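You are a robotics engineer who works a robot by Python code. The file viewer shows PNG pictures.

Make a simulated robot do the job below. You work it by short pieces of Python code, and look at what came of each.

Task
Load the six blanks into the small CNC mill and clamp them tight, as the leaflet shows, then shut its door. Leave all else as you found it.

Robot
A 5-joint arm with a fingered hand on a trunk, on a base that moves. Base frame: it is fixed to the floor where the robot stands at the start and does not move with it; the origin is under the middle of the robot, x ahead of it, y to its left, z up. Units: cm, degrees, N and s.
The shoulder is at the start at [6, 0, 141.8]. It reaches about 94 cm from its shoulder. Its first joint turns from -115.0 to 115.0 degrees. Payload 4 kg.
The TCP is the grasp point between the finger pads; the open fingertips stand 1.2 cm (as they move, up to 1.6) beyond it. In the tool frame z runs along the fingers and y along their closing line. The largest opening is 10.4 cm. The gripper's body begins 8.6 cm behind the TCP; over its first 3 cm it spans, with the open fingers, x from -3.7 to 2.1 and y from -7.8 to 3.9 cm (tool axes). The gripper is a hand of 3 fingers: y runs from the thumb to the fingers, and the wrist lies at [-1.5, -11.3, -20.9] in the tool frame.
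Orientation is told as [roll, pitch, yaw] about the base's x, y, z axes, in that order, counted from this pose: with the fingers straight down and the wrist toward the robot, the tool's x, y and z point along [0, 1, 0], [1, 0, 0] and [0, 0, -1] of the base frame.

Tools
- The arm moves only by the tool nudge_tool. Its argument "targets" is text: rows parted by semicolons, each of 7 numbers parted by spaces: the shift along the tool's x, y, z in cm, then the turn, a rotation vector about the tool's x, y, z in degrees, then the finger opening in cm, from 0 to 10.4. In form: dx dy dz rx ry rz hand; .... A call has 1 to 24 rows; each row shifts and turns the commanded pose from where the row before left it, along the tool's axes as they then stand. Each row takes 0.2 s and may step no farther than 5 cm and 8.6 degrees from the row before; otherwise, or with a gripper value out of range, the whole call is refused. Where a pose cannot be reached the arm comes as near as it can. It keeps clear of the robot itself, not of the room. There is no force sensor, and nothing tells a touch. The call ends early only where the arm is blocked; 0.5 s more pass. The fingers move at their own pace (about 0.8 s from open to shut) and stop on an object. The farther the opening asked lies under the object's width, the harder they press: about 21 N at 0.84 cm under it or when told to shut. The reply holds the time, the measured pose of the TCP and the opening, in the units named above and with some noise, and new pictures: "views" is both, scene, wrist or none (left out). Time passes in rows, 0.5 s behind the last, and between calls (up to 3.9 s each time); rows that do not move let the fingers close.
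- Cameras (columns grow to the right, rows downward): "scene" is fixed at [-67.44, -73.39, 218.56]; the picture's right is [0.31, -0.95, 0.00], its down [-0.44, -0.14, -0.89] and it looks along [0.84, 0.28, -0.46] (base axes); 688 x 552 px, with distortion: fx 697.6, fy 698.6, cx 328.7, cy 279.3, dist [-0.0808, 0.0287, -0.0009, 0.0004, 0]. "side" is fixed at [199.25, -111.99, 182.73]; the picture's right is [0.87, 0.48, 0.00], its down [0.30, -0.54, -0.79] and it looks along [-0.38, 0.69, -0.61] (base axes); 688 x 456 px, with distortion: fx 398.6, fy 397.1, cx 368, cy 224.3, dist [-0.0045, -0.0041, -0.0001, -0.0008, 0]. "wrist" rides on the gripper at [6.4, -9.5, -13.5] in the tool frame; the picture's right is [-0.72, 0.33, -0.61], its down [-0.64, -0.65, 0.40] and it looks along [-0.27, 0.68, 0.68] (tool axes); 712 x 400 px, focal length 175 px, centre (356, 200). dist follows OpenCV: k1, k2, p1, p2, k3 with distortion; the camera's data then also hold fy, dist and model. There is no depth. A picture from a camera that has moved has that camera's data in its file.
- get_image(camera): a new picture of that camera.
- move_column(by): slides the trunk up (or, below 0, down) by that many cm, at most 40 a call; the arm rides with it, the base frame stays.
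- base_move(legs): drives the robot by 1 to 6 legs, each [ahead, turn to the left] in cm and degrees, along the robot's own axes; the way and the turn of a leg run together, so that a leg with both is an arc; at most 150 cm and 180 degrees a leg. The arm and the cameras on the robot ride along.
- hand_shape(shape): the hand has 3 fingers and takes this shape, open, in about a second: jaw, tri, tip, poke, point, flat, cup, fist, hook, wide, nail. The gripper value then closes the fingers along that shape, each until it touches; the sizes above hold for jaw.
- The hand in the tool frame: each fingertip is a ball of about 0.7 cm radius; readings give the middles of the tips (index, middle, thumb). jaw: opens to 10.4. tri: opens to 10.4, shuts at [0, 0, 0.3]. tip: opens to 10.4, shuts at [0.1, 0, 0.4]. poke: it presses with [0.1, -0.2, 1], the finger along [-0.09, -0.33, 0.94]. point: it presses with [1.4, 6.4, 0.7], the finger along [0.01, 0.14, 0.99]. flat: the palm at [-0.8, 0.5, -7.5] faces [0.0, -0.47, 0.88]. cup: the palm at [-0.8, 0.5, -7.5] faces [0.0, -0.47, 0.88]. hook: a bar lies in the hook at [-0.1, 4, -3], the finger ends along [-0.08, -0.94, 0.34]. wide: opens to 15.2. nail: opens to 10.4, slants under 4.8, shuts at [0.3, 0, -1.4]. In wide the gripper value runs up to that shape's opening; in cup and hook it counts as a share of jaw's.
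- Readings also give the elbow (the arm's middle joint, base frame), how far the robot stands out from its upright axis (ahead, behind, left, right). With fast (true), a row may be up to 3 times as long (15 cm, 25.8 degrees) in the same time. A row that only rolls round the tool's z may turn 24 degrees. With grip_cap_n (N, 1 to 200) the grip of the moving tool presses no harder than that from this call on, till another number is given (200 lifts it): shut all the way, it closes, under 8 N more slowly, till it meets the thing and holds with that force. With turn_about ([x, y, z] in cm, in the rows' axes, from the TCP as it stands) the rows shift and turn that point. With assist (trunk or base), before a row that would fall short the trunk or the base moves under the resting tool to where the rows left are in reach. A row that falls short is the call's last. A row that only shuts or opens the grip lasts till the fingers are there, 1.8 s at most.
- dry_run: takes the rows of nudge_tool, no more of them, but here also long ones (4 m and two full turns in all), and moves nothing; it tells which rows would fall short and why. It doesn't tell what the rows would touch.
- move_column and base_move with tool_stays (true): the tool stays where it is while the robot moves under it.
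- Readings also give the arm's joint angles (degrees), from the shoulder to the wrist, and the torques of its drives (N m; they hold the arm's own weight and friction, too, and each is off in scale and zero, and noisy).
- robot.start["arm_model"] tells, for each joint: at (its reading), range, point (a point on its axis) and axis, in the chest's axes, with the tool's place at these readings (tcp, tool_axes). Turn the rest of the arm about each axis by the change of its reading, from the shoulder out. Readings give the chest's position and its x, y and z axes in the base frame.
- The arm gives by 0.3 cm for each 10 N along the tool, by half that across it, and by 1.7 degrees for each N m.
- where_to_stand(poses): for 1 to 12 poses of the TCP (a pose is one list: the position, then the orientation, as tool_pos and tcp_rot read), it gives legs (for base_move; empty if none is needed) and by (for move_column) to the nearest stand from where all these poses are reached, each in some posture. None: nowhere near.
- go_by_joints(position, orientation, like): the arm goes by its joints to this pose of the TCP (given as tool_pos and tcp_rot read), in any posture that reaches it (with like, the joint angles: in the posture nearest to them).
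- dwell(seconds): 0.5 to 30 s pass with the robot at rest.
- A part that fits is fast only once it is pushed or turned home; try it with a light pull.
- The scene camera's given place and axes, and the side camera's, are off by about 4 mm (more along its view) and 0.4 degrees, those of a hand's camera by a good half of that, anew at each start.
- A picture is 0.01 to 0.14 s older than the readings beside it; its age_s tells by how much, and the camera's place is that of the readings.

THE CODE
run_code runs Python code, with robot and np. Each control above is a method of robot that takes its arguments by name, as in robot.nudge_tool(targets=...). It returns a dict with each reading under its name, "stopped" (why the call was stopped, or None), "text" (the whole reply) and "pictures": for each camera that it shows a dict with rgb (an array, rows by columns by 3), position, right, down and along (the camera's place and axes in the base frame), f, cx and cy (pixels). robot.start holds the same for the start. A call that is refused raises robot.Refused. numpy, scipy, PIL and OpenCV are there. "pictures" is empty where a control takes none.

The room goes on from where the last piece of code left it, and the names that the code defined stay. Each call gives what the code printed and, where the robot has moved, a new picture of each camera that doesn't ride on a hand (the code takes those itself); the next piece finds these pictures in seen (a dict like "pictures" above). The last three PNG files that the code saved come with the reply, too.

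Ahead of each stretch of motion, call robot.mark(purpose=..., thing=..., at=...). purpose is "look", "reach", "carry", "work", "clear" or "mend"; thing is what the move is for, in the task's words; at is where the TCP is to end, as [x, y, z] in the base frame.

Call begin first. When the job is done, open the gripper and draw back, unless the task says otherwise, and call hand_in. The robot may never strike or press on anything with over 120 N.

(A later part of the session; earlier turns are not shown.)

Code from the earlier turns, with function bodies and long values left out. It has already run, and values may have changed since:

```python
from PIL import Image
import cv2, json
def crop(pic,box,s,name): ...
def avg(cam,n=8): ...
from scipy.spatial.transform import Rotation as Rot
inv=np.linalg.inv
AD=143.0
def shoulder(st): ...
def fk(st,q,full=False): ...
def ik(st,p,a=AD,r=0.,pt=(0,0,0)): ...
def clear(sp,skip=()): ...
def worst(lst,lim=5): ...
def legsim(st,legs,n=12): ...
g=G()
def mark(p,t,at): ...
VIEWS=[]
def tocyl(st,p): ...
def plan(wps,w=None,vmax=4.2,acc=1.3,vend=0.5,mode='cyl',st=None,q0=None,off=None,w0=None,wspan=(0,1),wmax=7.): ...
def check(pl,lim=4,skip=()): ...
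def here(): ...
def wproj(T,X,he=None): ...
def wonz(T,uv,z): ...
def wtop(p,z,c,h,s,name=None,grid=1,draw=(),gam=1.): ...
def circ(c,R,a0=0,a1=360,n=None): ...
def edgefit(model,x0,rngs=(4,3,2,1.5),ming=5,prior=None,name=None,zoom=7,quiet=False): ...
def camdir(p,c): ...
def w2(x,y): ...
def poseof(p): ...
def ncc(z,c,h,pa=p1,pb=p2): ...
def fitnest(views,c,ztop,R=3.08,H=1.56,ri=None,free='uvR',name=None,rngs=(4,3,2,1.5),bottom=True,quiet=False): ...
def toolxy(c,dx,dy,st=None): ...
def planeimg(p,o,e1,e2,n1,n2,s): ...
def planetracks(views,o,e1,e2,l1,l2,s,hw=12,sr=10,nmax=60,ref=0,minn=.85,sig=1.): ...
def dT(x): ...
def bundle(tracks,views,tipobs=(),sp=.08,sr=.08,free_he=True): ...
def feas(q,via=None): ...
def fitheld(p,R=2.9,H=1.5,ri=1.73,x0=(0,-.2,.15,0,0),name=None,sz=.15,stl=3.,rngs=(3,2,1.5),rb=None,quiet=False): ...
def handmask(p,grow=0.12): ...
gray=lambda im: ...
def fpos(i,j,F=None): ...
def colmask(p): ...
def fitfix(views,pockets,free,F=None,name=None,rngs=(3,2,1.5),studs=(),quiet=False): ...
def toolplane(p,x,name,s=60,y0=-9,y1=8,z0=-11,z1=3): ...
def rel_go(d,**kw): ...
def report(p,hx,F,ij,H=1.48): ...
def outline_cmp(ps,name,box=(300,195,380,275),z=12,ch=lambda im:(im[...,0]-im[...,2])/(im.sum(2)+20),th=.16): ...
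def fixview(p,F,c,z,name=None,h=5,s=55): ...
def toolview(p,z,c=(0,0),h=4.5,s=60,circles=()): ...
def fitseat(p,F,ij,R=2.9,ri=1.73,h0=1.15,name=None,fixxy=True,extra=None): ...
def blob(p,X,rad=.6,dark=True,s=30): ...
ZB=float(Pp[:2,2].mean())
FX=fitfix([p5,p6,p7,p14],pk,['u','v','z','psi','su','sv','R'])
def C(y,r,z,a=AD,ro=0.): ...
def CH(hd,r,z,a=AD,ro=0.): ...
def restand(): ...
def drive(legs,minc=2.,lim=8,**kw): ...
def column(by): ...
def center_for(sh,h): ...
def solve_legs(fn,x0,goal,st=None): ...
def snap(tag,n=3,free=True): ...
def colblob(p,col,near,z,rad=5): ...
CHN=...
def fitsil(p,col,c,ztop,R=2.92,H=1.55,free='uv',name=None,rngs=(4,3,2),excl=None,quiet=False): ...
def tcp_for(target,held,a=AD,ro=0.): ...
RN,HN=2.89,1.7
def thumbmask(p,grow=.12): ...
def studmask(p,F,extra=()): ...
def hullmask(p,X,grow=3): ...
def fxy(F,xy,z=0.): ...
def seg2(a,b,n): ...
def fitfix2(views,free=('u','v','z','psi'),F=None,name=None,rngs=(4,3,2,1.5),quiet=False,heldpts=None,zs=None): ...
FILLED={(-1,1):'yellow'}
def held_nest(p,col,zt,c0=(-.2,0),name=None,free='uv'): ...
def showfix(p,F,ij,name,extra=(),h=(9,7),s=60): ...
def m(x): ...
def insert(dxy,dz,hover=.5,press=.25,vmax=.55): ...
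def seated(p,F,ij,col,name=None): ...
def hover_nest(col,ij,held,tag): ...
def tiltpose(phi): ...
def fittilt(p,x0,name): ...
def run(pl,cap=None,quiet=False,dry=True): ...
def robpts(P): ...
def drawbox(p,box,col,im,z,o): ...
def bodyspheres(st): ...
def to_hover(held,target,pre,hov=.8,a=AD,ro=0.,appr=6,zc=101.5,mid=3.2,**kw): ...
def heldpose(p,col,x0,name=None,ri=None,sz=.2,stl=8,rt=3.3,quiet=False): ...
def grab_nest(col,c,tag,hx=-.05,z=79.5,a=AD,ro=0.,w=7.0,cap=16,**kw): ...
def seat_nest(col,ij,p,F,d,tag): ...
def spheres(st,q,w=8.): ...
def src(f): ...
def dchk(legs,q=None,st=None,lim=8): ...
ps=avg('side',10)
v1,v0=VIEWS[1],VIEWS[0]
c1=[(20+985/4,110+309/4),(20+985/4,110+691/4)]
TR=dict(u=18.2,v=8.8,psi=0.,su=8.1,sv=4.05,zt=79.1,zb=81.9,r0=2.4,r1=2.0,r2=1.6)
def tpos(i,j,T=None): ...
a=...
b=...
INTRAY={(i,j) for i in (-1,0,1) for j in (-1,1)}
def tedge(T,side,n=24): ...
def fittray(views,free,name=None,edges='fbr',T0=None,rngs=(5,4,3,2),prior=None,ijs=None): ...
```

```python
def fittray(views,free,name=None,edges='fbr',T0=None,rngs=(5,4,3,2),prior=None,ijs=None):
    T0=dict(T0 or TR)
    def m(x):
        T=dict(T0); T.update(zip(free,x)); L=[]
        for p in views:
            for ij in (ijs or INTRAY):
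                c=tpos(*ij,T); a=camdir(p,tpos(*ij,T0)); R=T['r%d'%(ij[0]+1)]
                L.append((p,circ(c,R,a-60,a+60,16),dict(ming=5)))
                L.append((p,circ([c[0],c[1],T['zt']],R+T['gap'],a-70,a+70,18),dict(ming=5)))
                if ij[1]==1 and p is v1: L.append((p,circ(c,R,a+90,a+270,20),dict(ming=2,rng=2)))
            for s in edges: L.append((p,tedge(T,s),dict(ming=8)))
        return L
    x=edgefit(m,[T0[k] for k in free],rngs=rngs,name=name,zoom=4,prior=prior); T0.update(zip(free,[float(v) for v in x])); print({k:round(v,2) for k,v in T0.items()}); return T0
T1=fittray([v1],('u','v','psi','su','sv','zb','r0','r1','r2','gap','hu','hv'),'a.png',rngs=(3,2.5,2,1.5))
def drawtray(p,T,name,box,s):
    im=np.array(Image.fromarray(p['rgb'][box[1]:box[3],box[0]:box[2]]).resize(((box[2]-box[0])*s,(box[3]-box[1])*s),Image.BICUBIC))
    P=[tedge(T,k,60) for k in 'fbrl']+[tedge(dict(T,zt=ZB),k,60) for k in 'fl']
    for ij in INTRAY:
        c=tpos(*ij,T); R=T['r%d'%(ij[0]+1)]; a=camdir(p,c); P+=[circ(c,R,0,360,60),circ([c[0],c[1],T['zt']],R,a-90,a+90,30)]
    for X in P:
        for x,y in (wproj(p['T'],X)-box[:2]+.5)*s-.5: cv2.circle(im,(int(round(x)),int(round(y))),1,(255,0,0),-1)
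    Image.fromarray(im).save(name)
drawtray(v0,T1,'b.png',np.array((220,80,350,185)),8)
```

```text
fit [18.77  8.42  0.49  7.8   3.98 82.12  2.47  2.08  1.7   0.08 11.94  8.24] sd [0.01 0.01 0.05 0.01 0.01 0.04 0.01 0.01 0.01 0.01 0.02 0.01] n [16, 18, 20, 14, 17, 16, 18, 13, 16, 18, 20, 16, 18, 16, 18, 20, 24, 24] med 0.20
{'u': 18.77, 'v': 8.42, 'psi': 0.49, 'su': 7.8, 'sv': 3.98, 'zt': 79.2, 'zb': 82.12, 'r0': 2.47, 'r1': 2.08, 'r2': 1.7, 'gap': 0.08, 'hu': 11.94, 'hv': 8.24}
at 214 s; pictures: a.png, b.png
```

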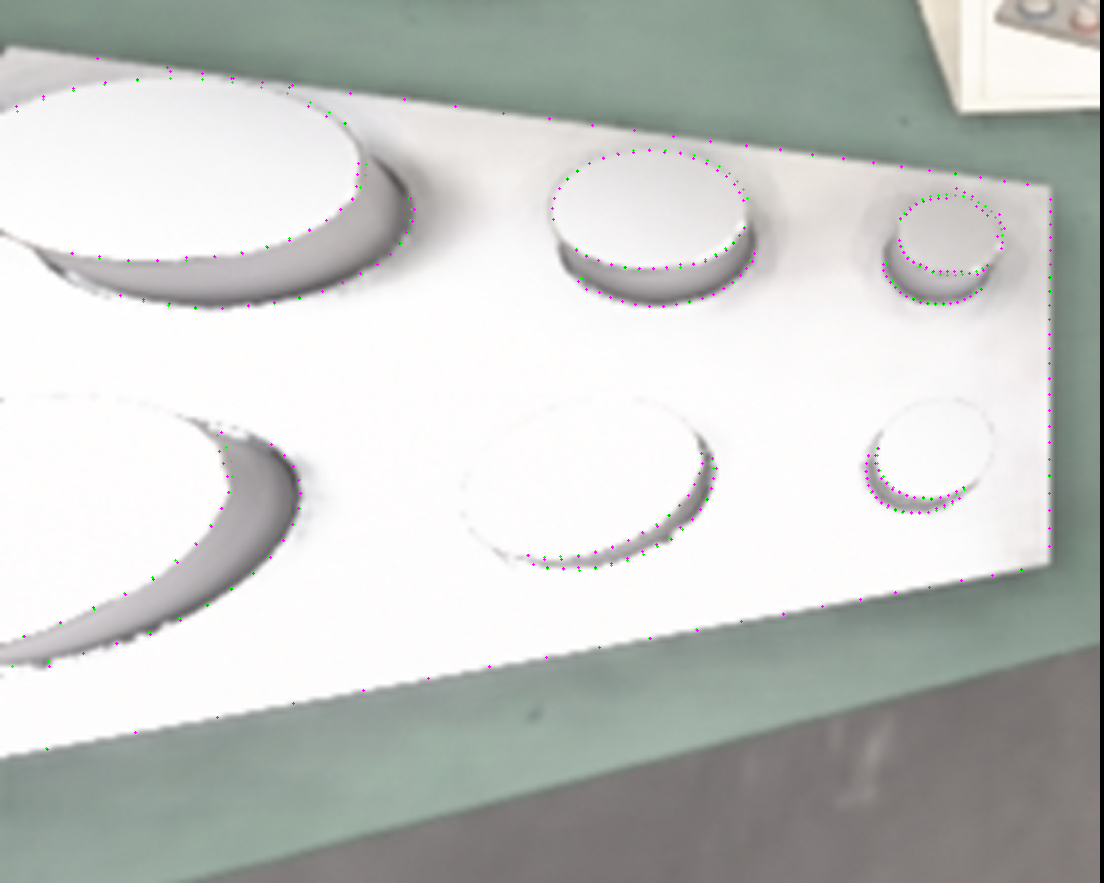

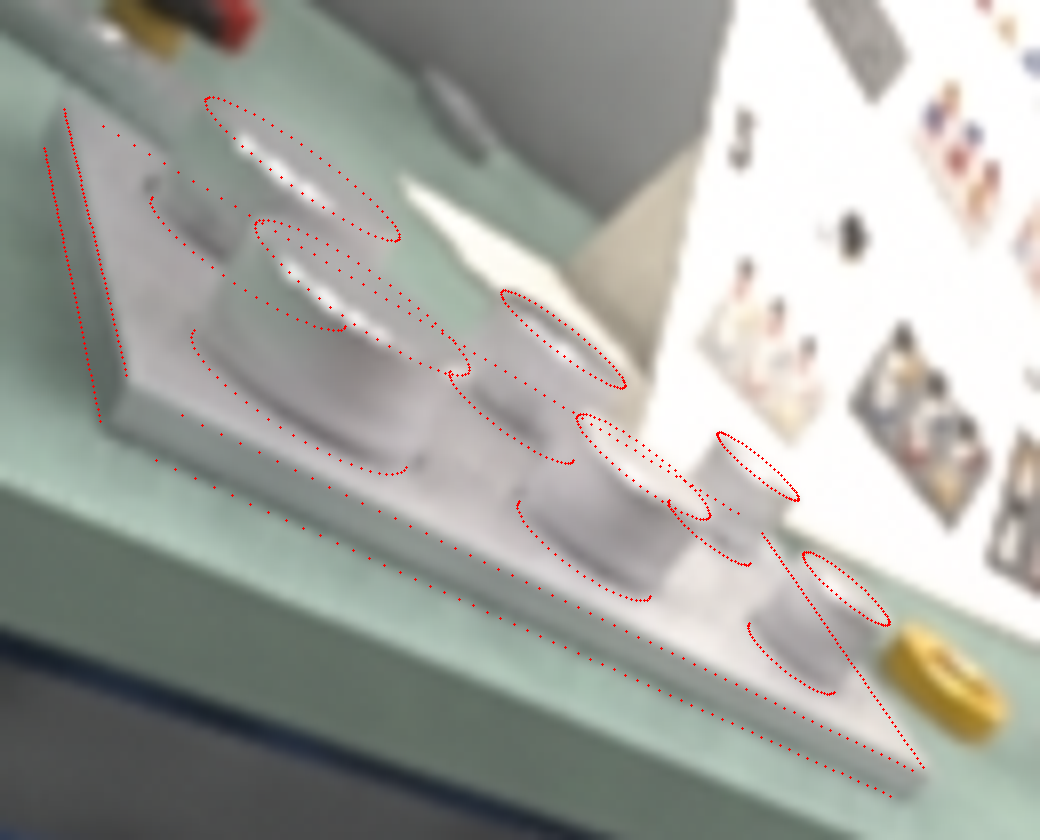

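```python
TR.update(T1); TR.update(zt=79.3,zb=82.15)
def reach(st,p,a=AD,ro=0.):
    q=ik(st,np.array(p,float),a,ro); return q,np.linalg.norm(fk(st,q)[:3,3]-p)
def yhead(T): return np.degrees(np.arctan2(T[1,1],T[0,1]))
def studtool(st,q,i): 
    return (inv(fk(st,q))@[*(fpos(i,0)+[0,0,6.3]),1])[:3]
for su_,sv_,h in [(-38,-36,30),(-36,-34,30),(-36,-32,30),(-38,-32,40),(-36,-34,10),(-38,-34,45),(-34,-30,30)]:
  for zs in (130.9,124):
    st=np.array([*center_for((su_,sv_),h),zs]); out=[]
    for nm,p_ in [('small',tpos(1,-1)-[0,0,.5]),('med',tpos(0,-1)-[0,0,.5])]:
        try:
            q,e=reach(st,p_); out.append((nm,round(e,2),round(q[2]),worst([clear(spheres(st,q,6)+bodyspheres(st),('bench',))],6)))
        except Exception as ex: out.append((nm,str(ex)))
    for ij in [(1,-1),(1,1)]:
        q,e=reach(st,fpos(*ij)+[0,0,3.5]); out.append((ij,studtool(st,q,1).round(1).tolist(),worst([clear(spheres(st,q,6),('plate',))],6)))
    print(su_,sv_,h,zs); [print('   ',o) for o in out]
```

```text
-38 -36 30 130.9
    ('small', 'out of reach D=70.8 at [26.61  4.51 81.65]')
    ('med', np.float64(0.0), 55, {'rwall': (4.1, 'cam', 0), 'post': (4.1, 'fore', 0)})
    ((1, -1), [2.4, 4.1, -2.8], {})
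    ((1, 1), [-2.0, -4.3, -2.8], {})
-38 -36 30 124
    ('small', np.float64(0.0), 36, {})
    ('med', np.float64(0.0), 66, {'rwall': (4.1, 'cam', 0), 'post': (4.1, 'fore', 0)})
    ((1, -1), [2.4, 4.1, -2.8], {})
    ((1, 1), [-2.0, -4.3, -2.8], {})
-36 -34 30 130.9
    ('small', np.float64(0.0), 36, {'handle': (5.7, 'chest', 0)})
    ('med', np.float64(0.0), 66, {'rwall': (4.1, 'cam', 0), 'post': (3.9, 'fore', 0), 'handle': (5.7, 'chest', 0)})
    ((1, -1), [2.3, 4.1, -2.8], {})
    ((1, 1), [-1.9, -4.3, -2.8], {})
-36 -34 30 124
    ('small', np.float64(0.0), 52, {'handle': (5.7, 'chest', 0)})
    ('med', np.float64(0.0), 75, {'rwall': (4.1, 'cam', 0), 'post': (3.9, 'fore', 0), 'handle': (5.7, 'chest', 0)})
    ((1, -1), [2.3, 4.1, -2.8], {})
    ((1, 1), [-1.9, -4.3, -2.8], {})
-36 -32 30 130.9
    ('small', np.float64(0.0), 43, {'post': (5.5, 'fore', 0), 'handle': (4.2, 'chest', 0)})
    ('med', np.float64(0.0), 69, {'rwall': (3.8, 'fore', 0), 'post': (3.4, 'fore', 0), 'handle': (4.2, 'chest', 0)})
    ((1, -1), [2.4, 4.1, -2.8], {})
    ((1, 1), [-2.0, -4.3, -2.8], {})
-36 -32 30 124
    ('small', np.float64(0.0), 56, {'rwall': (6.0, 'fore', 0), 'post': (5.5, 'fore', 0), 'handle': (4.2, 'chest', 0)})
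    ('med', np.float64(0.0), 78, {'rwall': (3.9, 'fore', 0), 'post': (3.4, 'fore', 0), 'handle': (4.2, 'chest', 0)})
    ((1, -1), [2.4, 4.1, -2.8], {})
    ((1, 1), [-2.0, -4.3, -2.8], {})
-38 -32 40 130.9
    ('small', np.float64(0.0), 30, {'post': (5.7, 'fore', 0), 'handle': (2.9, 'chest', 0)})
    ('med', np.float64(0.0), 64, {'rwall': (3.6, 'fore', 0), 'post': (3.2, 'fore', 0), 'handle': (2.9, 'chest', 0)})
    ((1, -1), [2.5, 4.0, -2.8], {})
    ((1, 1), [-2.1, -4.2, -2.8], {})
-38 -32 40 124
    ('small', np.float64(0.0), 48, {'post': (5.5, 'fore', 0), 'handle': (2.9, 'chest', 0)})
    ('med', np.float64(0.0), 73, {'rwall': (3.6, 'fore', 0), 'post': (3.2, 'fore', 0), 'handle': (2.9, 'chest', 0)})
    ((1, -1), [2.5, 4.0, -2.8], {})
    ((1, 1), [-2.1, -4.2, -2.8], {})
-36 -34 10 130.9
    ('small', np.float64(0.0), 36, {'handle': (3.4, 'chest', 0)})
    ('med', np.float64(0.0), 66, {'rwall': (4.1, 'cam', 0), 'post': (3.9, 'fore', 0), 'handle': (3.4, 'chest', 0)})
    ((1, -1), [2.3, 4.1, -2.8], {})
    ((1, 1), [-1.9, -4.3, -2.8], {})
-36 -34 10 124
    ('small', np.float64(0.0), 52, {'handle': (3.4, 'chest', 0)})
    ('med', np.float64(0.0), 75, {'rwall': (4.1, 'cam', 0), 'post': (3.9, 'fore', 0), 'handle': (3.4, 'chest', 0)})
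    ((1, -1), [2.3, 4.1, -2.8], {})
    ((1, 1), [-1.9, -4.3, -2.8], {})
-38 -34 45 130.9
    ('small', 'out of reach D=69.9 at [26.61  4.51 81.65]')
    ('med', np.float64(0.0), 60, {'rwall': (4.1, 'fore', 0), 'post': (3.6, 'fore', 0), 'handle': (3.8, 'chest', 0)})
    ((1, -1), [2.4, 4.1, -2.8], {})
    ((1, 1), [-2.1, -4.3, -2.8], {})
-38 -34 45 124
    ('small', np.float64(0.0), 43, {'handle': (3.8, 'chest', 0)})
    ('med', np.float64(0.0), 70, {'rwall': (4.1, 'fore', 0), 'post': (3.6, 'fore', 0), 'handle': (3.8, 'chest', 0)})
    ((1, -1), [2.4, 4.1, -2.8], {})
    ((1, 1), [-2.1, -4.3, -2.8], {})
-34 -30 30 130.9
    ('small', np.float64(0.0), 55, {'rwall': (5.3, 'fore', 0), 'post': (4.9, 'fore', 0), 'handle': (3.2, 'chest', 0)})
    ('med', np.float64(0.0), 77, {'rwall': (3.3, 'fore', 0), 'post': (2.8, 'fore', 0), 'handle': (3.2, 'chest', 0)})
    ((1, -1), [2.3, 4.1, -2.8], {})
    ((1, 1), [-1.9, -4.3, -2.8], {})
-34 -30 30 124
    ('small', np.float64(0.0), 66, {'rwall': (5.4, 'fore', 0), 'post': (4.9, 'fore', 0), 'handle': (3.2, 'chest', 0)})
    ('med', np.float64(0.0), 86, {'rwall': (3.6, 'fore', 0), 'post': (3.1, 'fore', 0), 'handle': (3.2, 'chest', 0)})
    ((1, -1), [2.3, 4.1, -2.8], {})
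    ((1, 1), [-1.9, -4.3, -2.8], {})
at 214 s; pictures: none, as the robot has not moved
```

```python
from contextlib import contextmanager
@contextmanager
def at(st,q=None,w=None):
    sv=(g.sc,g.qc,g.wc,g.off); g.sc=np.array(st,float); g.off=np.zeros(3)
    if q is not None: g.qc=np.array(q,float)
    if w is not None: g.wc=w
    try: yield
    finally: g.sc,g.qc,g.wc,g.off=sv
def fixclear(pl,extra=None):
    # least clearance of the hand spheres from studs
    best=(99,)
    for k,(q,w) in enumerate(zip(pl['qs'][1:],pl['ws'])):
        for nm,c,r in spheres(pl['st'],q,w):
            if nm in('fing','thumb','palm','cam'):
                for i in(-1,0,1):
                    s=fpos(i,0); d=np.hypot(*(c[:2]-s[:2]))-.4; dz=c[2]-(s[2]+6.3); dd=(np.hypot(max(d,0),dz) if dz>0 else d)-r
                    if dd<best[0]: best=(round(float(dd),2),nm,i,k)
    return best
h0=here(); ht=tocyl(g.sc,h0)
plx=plan([(*(h0+[0,-.1,3]),144,0),C(ht[0]-.5,ht[1]-2,101.5,144),C(ht[0]-10,ht[1]-12,106,144),C(0,39.5,110,144)],w=5.8,wspan=(.4,1))
print(len(plx['ws']),check(plx,6,('plate',)),fixclear(plx))
legsM=[[12.5,29.]]; stM=legsim(g.sc,legsM)[-1].copy(); print(stM,shoulder(stM),dchk(legsM,plx['qs'][-1]))
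stM[3]=124
with at(stM,plx['qs'][-1],5.8):
    print(here(),tocyl(g.sc,here()))
    t=tpos(0,-1)+[0,0,3]; ht2=tocyl(g.sc,t); print(ht2, tocyl(g.sc,tpos(1,-1)))
    pl=plan([C(ht2[0]-4,46,97),C(ht2[0]-1.5,ht2[1]-8,88),(*t,143,0)]); print(len(pl['ws']),check(pl,6))
    print(reach(g.sc,tpos(1,-1)-[0,0,.7]))
```

```text
16 {} (0.95, 'fing', 1, 0)
[-42.15 -38.6   36.81 130.91] [-37.35 -35.01 130.91] {'handle': (5.8, 'chest', 11), 'rwall': (7.3, 'fing', 11), 'post': (6.7, 'fing', 11)}
[ -5.57 -11.56 103.21] [np.float64(-0.3903336816688352), np.float64(39.48805540785883), np.float64(103.20738556330282)]
[np.float64(-1.7218788661886038), np.float64(68.630946108819), np.float64(85.15)] [np.float64(-5.098454136431542), np.float64(75.18084126466358), np.float64(82.15)]
12 {'post': (-0.9, 'cam', 7), 'rwall': (-0.9, 'cam', 7)}
(array([ 6.24, 87.08, 42.39, 13.53,  0.  ]), np.float64(2.2539441496237913e-14))
at 214 s; pictures: none, as the robot has not moved
```

```python
with at(stM,plx['qs'][-1],5.8):
    pl=plan([C(-8,47,99),C(-9.5,59,90),C(-6.5,66,86.5),(*t,143,0)]); print(len(pl['ws']),check(pl,6))
mark('clear','yellow nest',fk(g.sc,plx['qs'][-1])[:3,3])
run(plx)
mark('reach','medium blank',tpos(0,-1)-[0,0,.7])
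drive(legsM); column(124-g.st[3]); print(g.sc,shoulder(g.sc),here())
p=snap('stand M'); Image.fromarray(p['rgb']).save('a.png')
```

```text
13 {'post': (4.0, 'fore', 12), 'rwall': (4.1, 'cam', 12)}
rows 16 t 218.3 tcp [ -8.44 -37.18 109.84] err [ 0.05  0.2  -0.28] zs 130.98 w 5.86 tau [-0.03 -6.77 -4.26 -0.77 -0.03]
legs [[12.5, 29.0]] near {'handle': (5.8, 'chest', 11), 'rwall': (7.5, 'fing', 11), 'post': (6.9, 'fing', 11)}
stand [-42.09 -38.55  36.86 130.96] shoulder [-37.29 -34.95 130.96] d [-0.02  0.08 -0.19] dq [-0.17  0.41  0.09 -0.6   0.4 ]
zs 124.04 None dq [-0.27  0.81  0.09 -1.    0.4 ]
[-42.09 -38.55  36.86 124.04] [-37.29 -34.95 124.04] [ -5.54 -11.48 103.2 ]
snap 54 stand M tcp [ -5.59 -11.29 102.96] off [-0.05  0.2  -0.29] (z pic 102.84 read 102.84 cmd 103.25) tilt [-0.93 -0.37] yhead 34.3
at 222 s; pictures: scene, side, a.png
```

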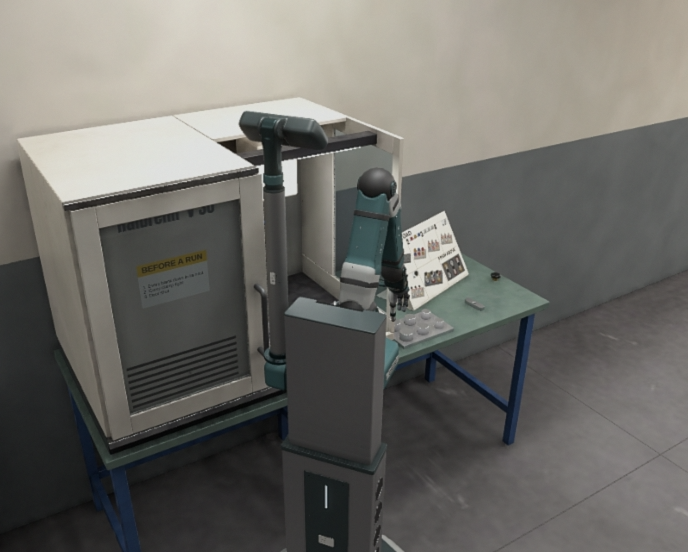

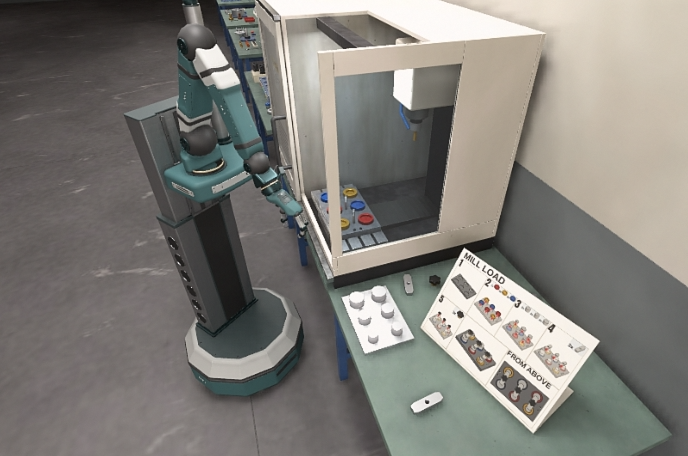

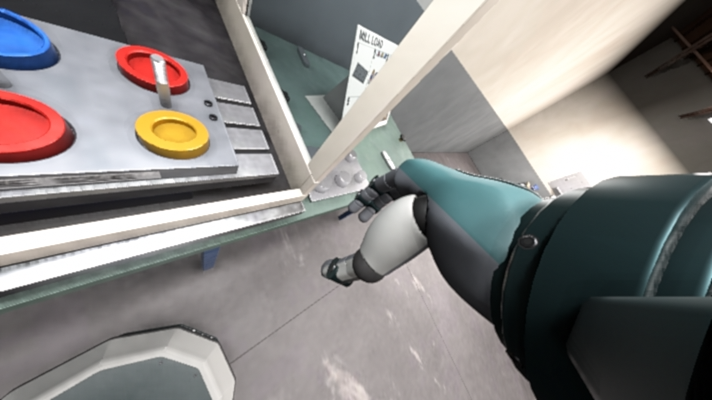

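```python
p54=VIEWS[54]; p53=VIEWS[53]
crop(p54,(90,30,250,180),7,'a.png')
NEST={'yellow':dict(ri=1.78),'red':dict(ri=2.17),'blue':dict(ri=2.55)}
def fitbore(p,ij,name=None,free='uvzrd',x0=None,R=RN,quiet=False,excl=None):
    col=FILLED[ij]; c=fpos(*ij)+[0,0,1.25]; a=camdir(p,c); x0=np.array([*c,NEST[col]['ri'],.9] if x0 is None else x0,float); idx=[i for i,k in enumerate('uvzrd') if k in free]
    ex=studmask(p,FX) if excl is None else excl
    def m(y):
        x=x0.copy(); x[idx]=y
        L=[(p,circ(x[:3],R,a+85,a+275,40),dict(chan=CHN[col],sign=-1,ming=3,excl=ex)),(p,circ(x[:3],R-.03,a-70,a+70,30),dict(ming=5,excl=ex)),
           (p,circ(x[:3],x[3],0,352,45),dict(ming=3,excl=ex,rng=2))]
        if 'd' in free: L.append((p,circ(x[:3]-[0,0,x[4]],x[3],a+120,a+240,20),dict(ming=3,excl=ex,rng=2)))
        return L
    x0[idx]=edgefit(m,x0[idx],rngs=(4,3,2,1.5),name=name,zoom=9,quiet=quiet); return x0
xr53=fitbore(p53,(1,1),'b.png'); xy54=fitbore(p54,(1,-1),'c.png')
```

```text
fit [-15.74  16.59  93.82   2.11   0.61] sd [0.04 0.05 0.06 0.02 0.03] n [37, 29, 45, 20] med 0.19
fit [-15.38   7.73  93.45   1.72   0.78] sd [0.01 0.08 0.1  0.02 0.04] n [35, 30, 45, 20] med 0.44
at 222 s; pictures: a.png, b.png, c.png
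```

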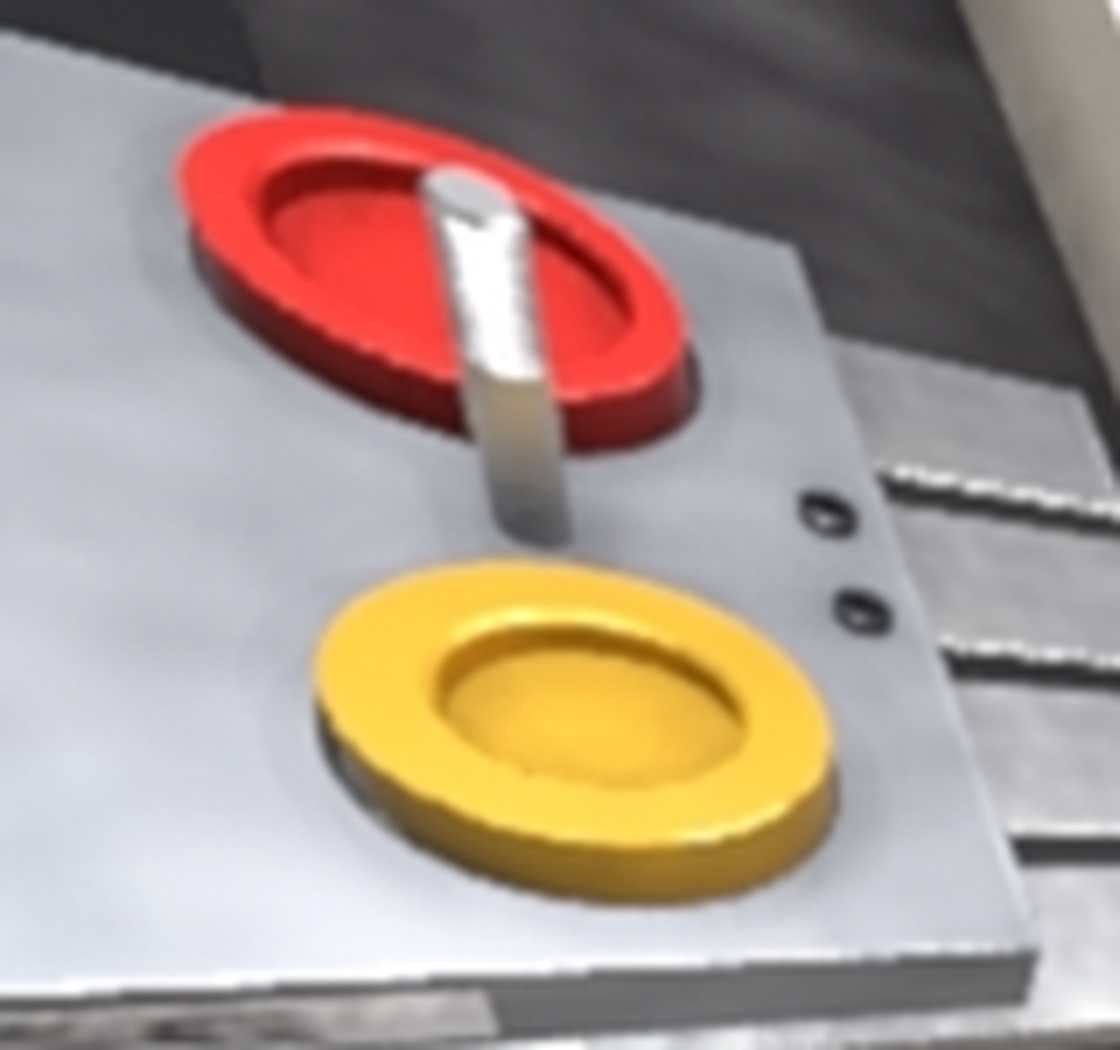

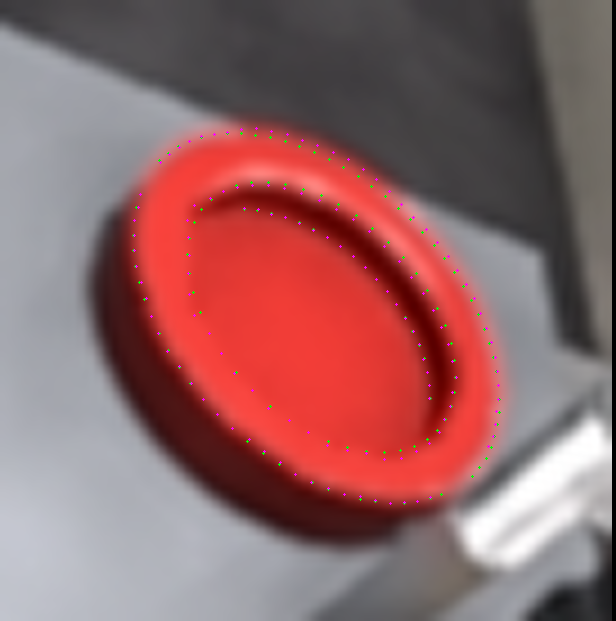

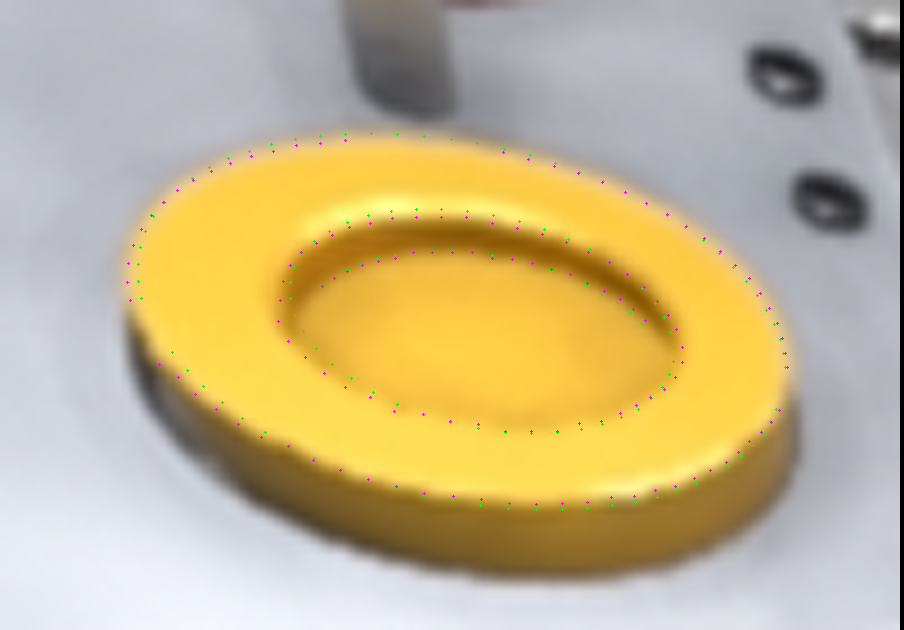

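```python
def fittl(p,ij,name=None,excl=None):
    col=FILLED[ij]; c=fpos(*ij)+[0,0,1.25]; a=camdir(p,c); ex=studmask(p,FX)
    def m(x):
        Rm=Rot.from_rotvec([x[3],x[4],0],degrees=True).as_matrix(); tf=lambda X:X@Rm.T+x[:3]
        return [(p,tf(circ([0,0,0],RN,a+90,a+270,40)),dict(chan=CHN[col],sign=-1,ming=3,excl=ex)),(p,tf(circ([0,0,0],RN-.03,a-75,a+75,30)),dict(ming=5,excl=ex))]
    return edgefit(m,[*c,0,0],rngs=(5,4,3,2,1.5),name=name,zoom=9)
for ij in [(1,-1),(1,1),(0,-1)]: print(ij,fittl(p54,ij))
print(fittl(p53,(1,1)))
F54=fitfix2([p54],('u','v','z'),name='b.png')
a=wtop(p54,F54['z']+1.22,[-17,12],9.5,50,None,grid=0,draw=[(*fpos(*ij,F54)[:2],2.89) for ij in FILLED])
b=wtop(p54,F54['z'],[-17,12],9.5,50,None,grid=0,draw=[(*fpos(*ij,F54)[:2],3.1) for ij in FILLED]+[(*fpos(i,0,F54)[:2],.4) for i in (0,1)])
Image.fromarray(np.hstack([a[:,200:],b[:,200:]])).save('a.png')
```

```text
fit [-15.45   7.29  94.    -3.6   -2.01] sd [0.01 0.07 0.08 0.43 0.37] n [35, 30] med 0.07
(1, -1) [-15.45   7.29  94.    -3.6   -2.01]
fit [-15.61  16.75  93.79   1.86   0.11] sd [0.01 0.1  0.09 0.42 0.36] n [38, 24] med 0.13
(1, 1) [-15.61  16.75  93.79   1.86   0.11]
fit [-25.13   7.39  93.69   1.21   0.94] sd [0.25 0.87 1.12 2.44 1.88] n [11, 19] med 0.06
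(0, -1) [-25.13   7.39  93.69   1.21   0.94]
fit [-15.65  16.73  93.73   1.71  -0.34] sd [0.06 0.08 0.08 0.45 0.45] n [39, 29] med 0.11
[-15.65  16.73  93.73   1.71  -0.34]
fix {'u': -25.14, 'v': 12.42, 'z': 92.23}
at 222 s; pictures: b.png, a.png
```

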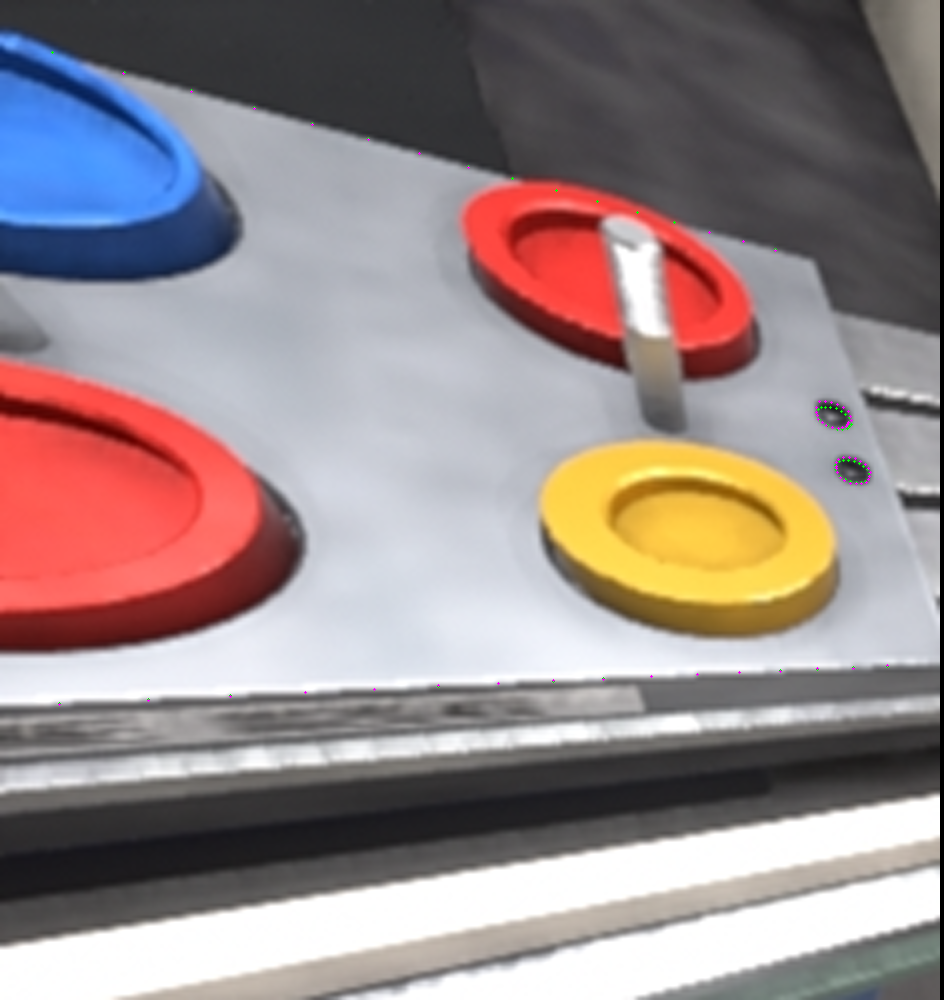

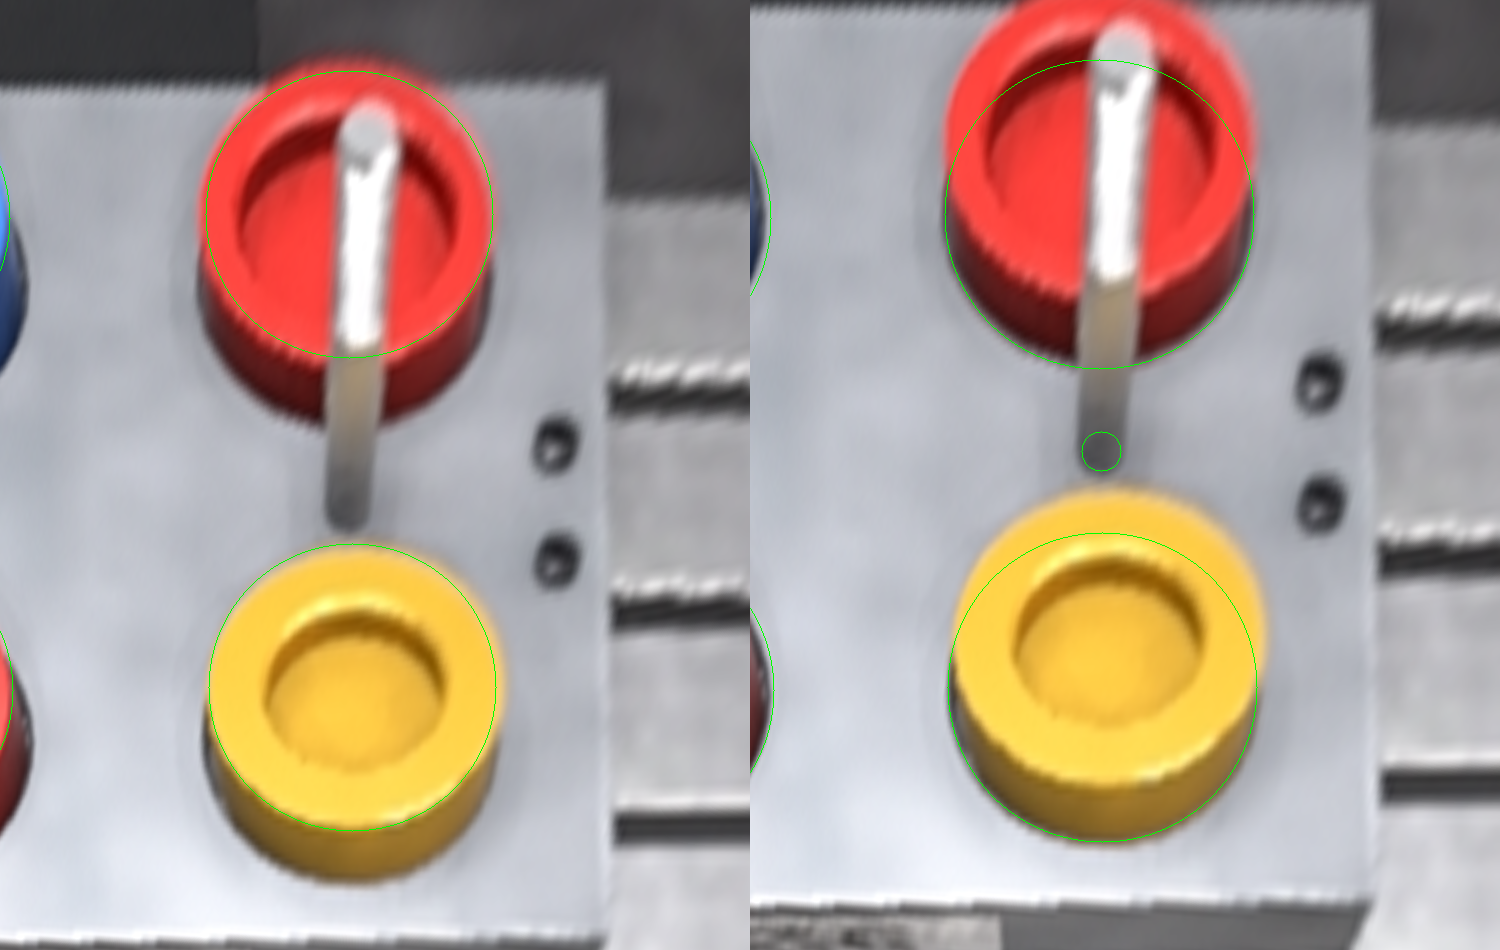

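```python
Nn=np.array([-15.45,7.2,0]); dirn=np.array([np.cos(np.radians(-75)),np.sin(np.radians(-75)),0])
tip=Nn+dirn*(3.76+.7); tip[2]=92.4+1.2
g.off=np.array([0,.15,-.15])
t=tcp_for(tip,[.6,.7,.4],144); ht=tocyl(g.sc,t); print(t,ht)
mark('mend','yellow nest',t)
pl=plan([C(ht[0]-10,40,100,144),C(ht[0]-1,ht[1]-1,96,144),(*t,144,0)],w=0.,wspan=(0,.6)); print(len(pl['ws']),check(pl,6,('plate',)),fixclear(pl))
run(pl)
p=snap('Y2 prepush'); print(g.tips.tolist()); x=fittl(p,(1,-1),'b.png'); xr=fittl(p,(1,1)); F=fitfix2([p],('u','v','z'),name='a.png')
print('index tip',(p['T']@[*g.tips[0],1])[:3])
```

```text
[-14.19   1.98  94.01] [np.float64(21.109214031657075), np.float64(43.5687433095841), np.float64(94.0121622570855)]
8 {'rwall': (5.5, 'fing', 2), 'post': (3.5, 'fing', 2)} (6.87, 'fing', 1, 7)
rows 8 t 223.7 tcp [-14.05   1.92  93.84] err [ 0.14  0.09 -0.32] zs 124.04 w 0.0 tau [ -0.57 -10.07  -2.27  -0.79   0.04]
snap 55 Y2 prepush tcp [-14.13   1.95  93.95] off [ 0.06  0.11 -0.21] (z pic 93.89 read 93.84 cmd 94.16) tilt [-0.56 -0.6 ] yhead 55.8
[[0.64, 0.41, 0.53], [-1.08, 0.3, 0.45], [0.0, -0.73, 0.36]]
fit [-15.44   7.22  94.04  -3.96  -2.95] sd [0.04 0.04 0.06 0.39 0.44] n [35, 30] med 0.05
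fit [-15.46  17.1   93.55   2.97  -1.09] sd [0.13 0.36 0.26 0.82 0.64] n [29, 22] med 0.08
fix {'u': -24.9, 'v': 12.21, 'z': 92.41}
index tip [-14.43   2.64  93.42]
at 224 s; pictures: scene, side, b.png, a.png
```

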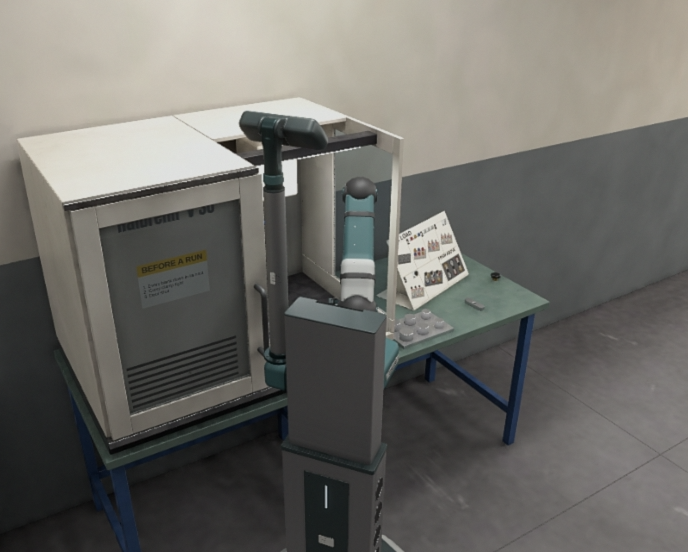

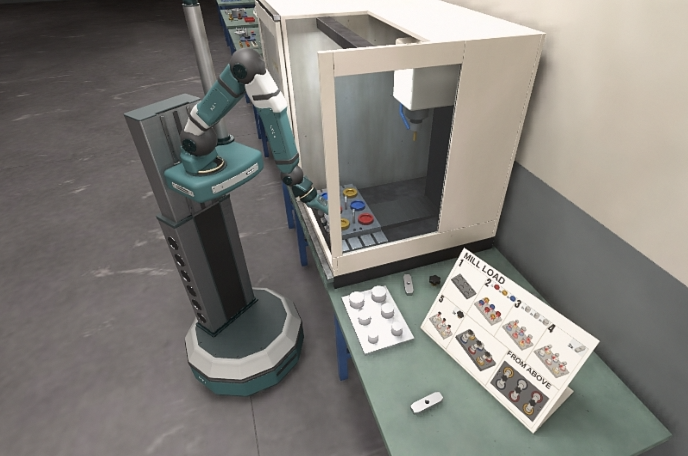

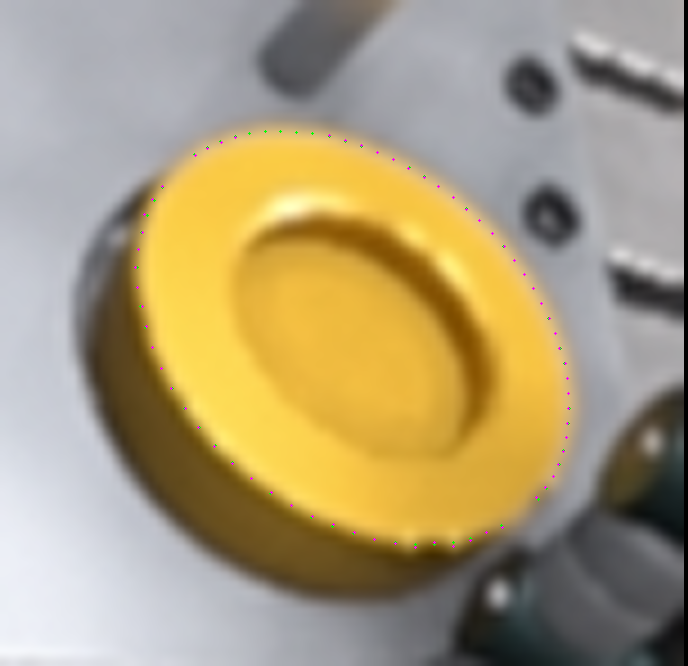

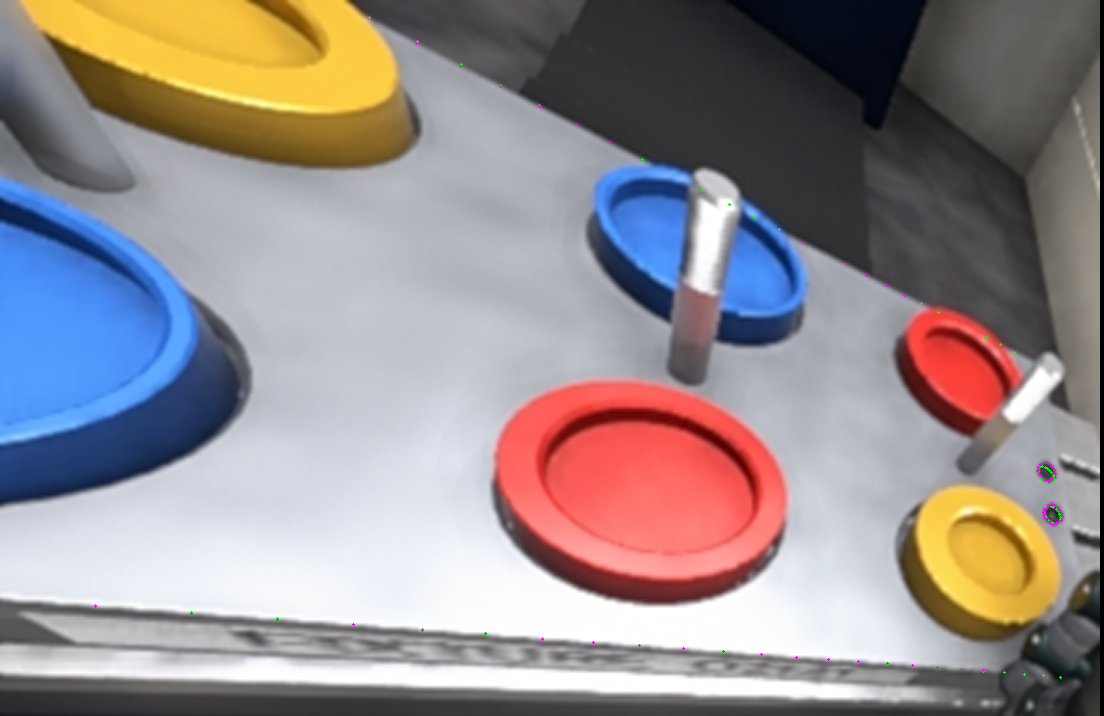

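```python
dv=np.array([np.cos(np.radians(104)),np.sin(np.radians(104)),0])
rel_go(dv*1.35+[0,0,.2],vmax=.6,vend=.3)
p=snap('Y2 pushed'); print(g.tips.tolist()); x=fittl(p,(1,-1),'b.png'); xr=fittl(p,(1,1)); F=fitfix2([p],('u','v','z'))
print('index tip',(p['T']@[*g.tips[0],1])[:3])
```

```text
rows 3 t 224.7 tcp [-14.38   3.23  94.03] err [ 0.14  0.09 -0.33] zs 124.04 w 0.0 tau [ -1.81 -10.56  -3.97  -1.05   0.14]
snap 56 Y2 pushed tcp [-14.45   3.25  94.18] off [ 0.06  0.1  -0.18] (z pic 94.16 read 94.03 cmd 94.36) tilt [-0.64 -0.62] yhead 57.1
[[0.58, 0.3, 0.43], [-1.08, 0.11, 0.33], [-0.05, -0.41, 0.18]]
fit [-15.48   7.39  93.77   0.39  -0.84] sd [0.06 0.07 0.12 0.67 0.58] n [24, 25] med 0.05
fit [-15.49  16.97  93.62   3.02  -0.75] sd [0.1  0.26 0.2  0.69 0.62] n [31, 23] med 0.09
fix {'u': -24.91, 'v': 12.21, 'z': 92.4}
index tip [-14.78   3.81  93.75]
at 225 s; pictures: scene, side, b.png
```

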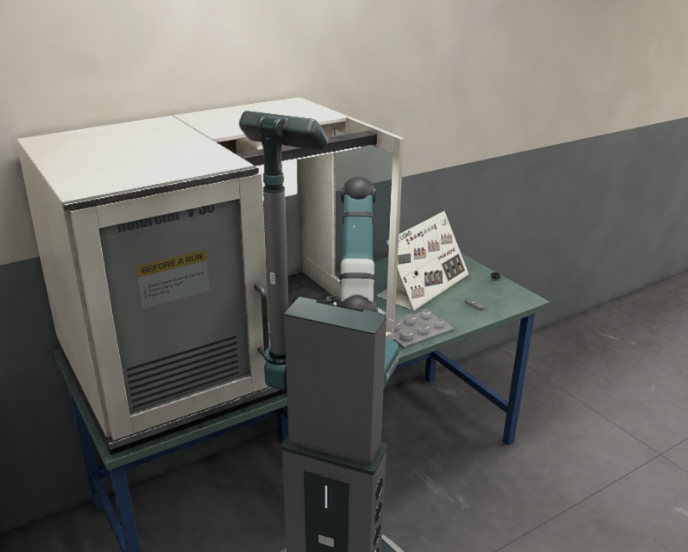

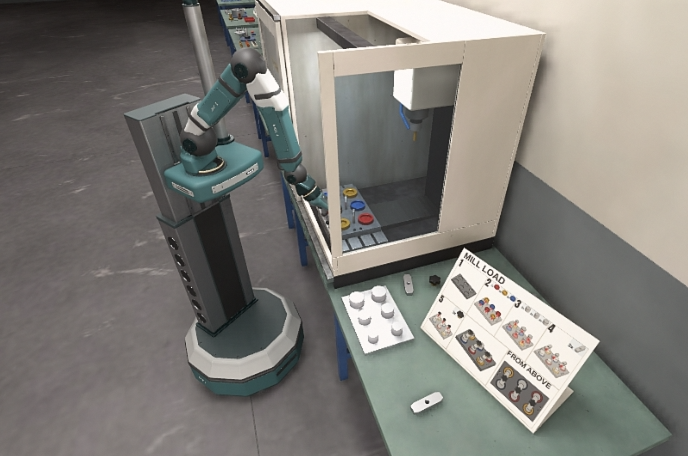

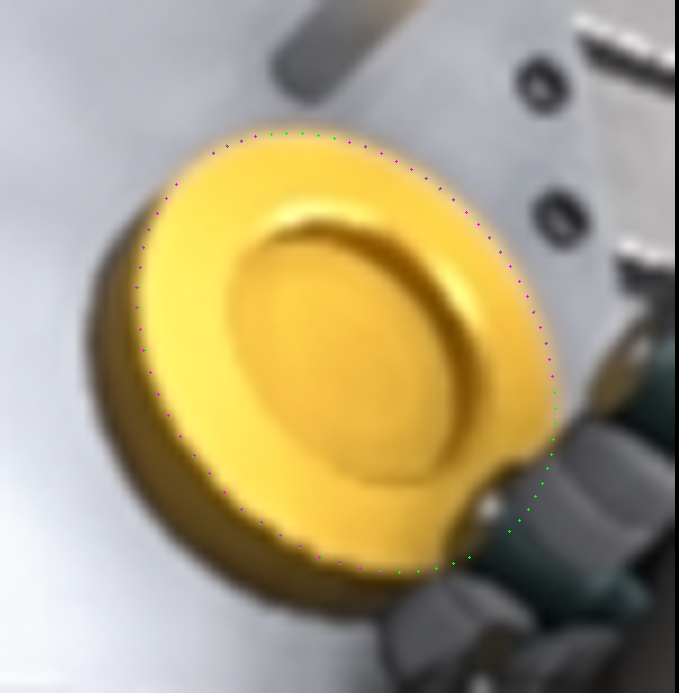

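```python
h0=here(); t=tpos(0,-1)+[0,0,2.2]; ht=tocyl(g.sc,t); hc=tocyl(g.sc,h0)
mark('reach','medium blank',tpos(0,-1)-[0,0,.7])
pl=plan([C(hc[0]-1.5,hc[1]-2.2,95.5,144),C(12,39,97,144),C(-3,41,96,144),C(-9.5,52,92,144),C(-9.5,60,88.5,144),C(-6,66.5,86,144),(*t,144,0)],w=5.9,wspan=(.2,.8)); print(len(pl['ws']),check(pl,6,('plate',)),fixclear(pl))
assert all(v[0]>2 for v in check(pl,6,('plate','bench')).values())
run(pl)
p=snap('M1 pre'); Image.fromarray(p['rgb']).resize((1424,800),Image.BICUBIC).save('a.png')
INTRAY={(i,j) for i in (-1,0,1) for j in (-1,1)}
drawtray(p,TR,'b.png',np.array((100,80,420,330)),4)
```

```text
17 {'post': (4.0, 'fore', 16), 'rwall': (4.2, 'cam', 16)} (6.61, 'fing', 1, 0)
rows 17 t 228.6 tcp [18.83  4.41 84.32] err [ 0.09  0.07 -0.21] zs 124.04 w 5.7 tau [ -0.48 -15.99  -5.62  -0.78   0.02]
snap 57 M1 pre tcp [18.83  4.63 84.36] off [ 0.08  0.29 -0.18] (z pic 84.28 read 84.32 cmd 84.53) tilt [-0.89 -0.27] yhead 33.7
at 229 s; pictures: scene, side, a.png, b.png
```

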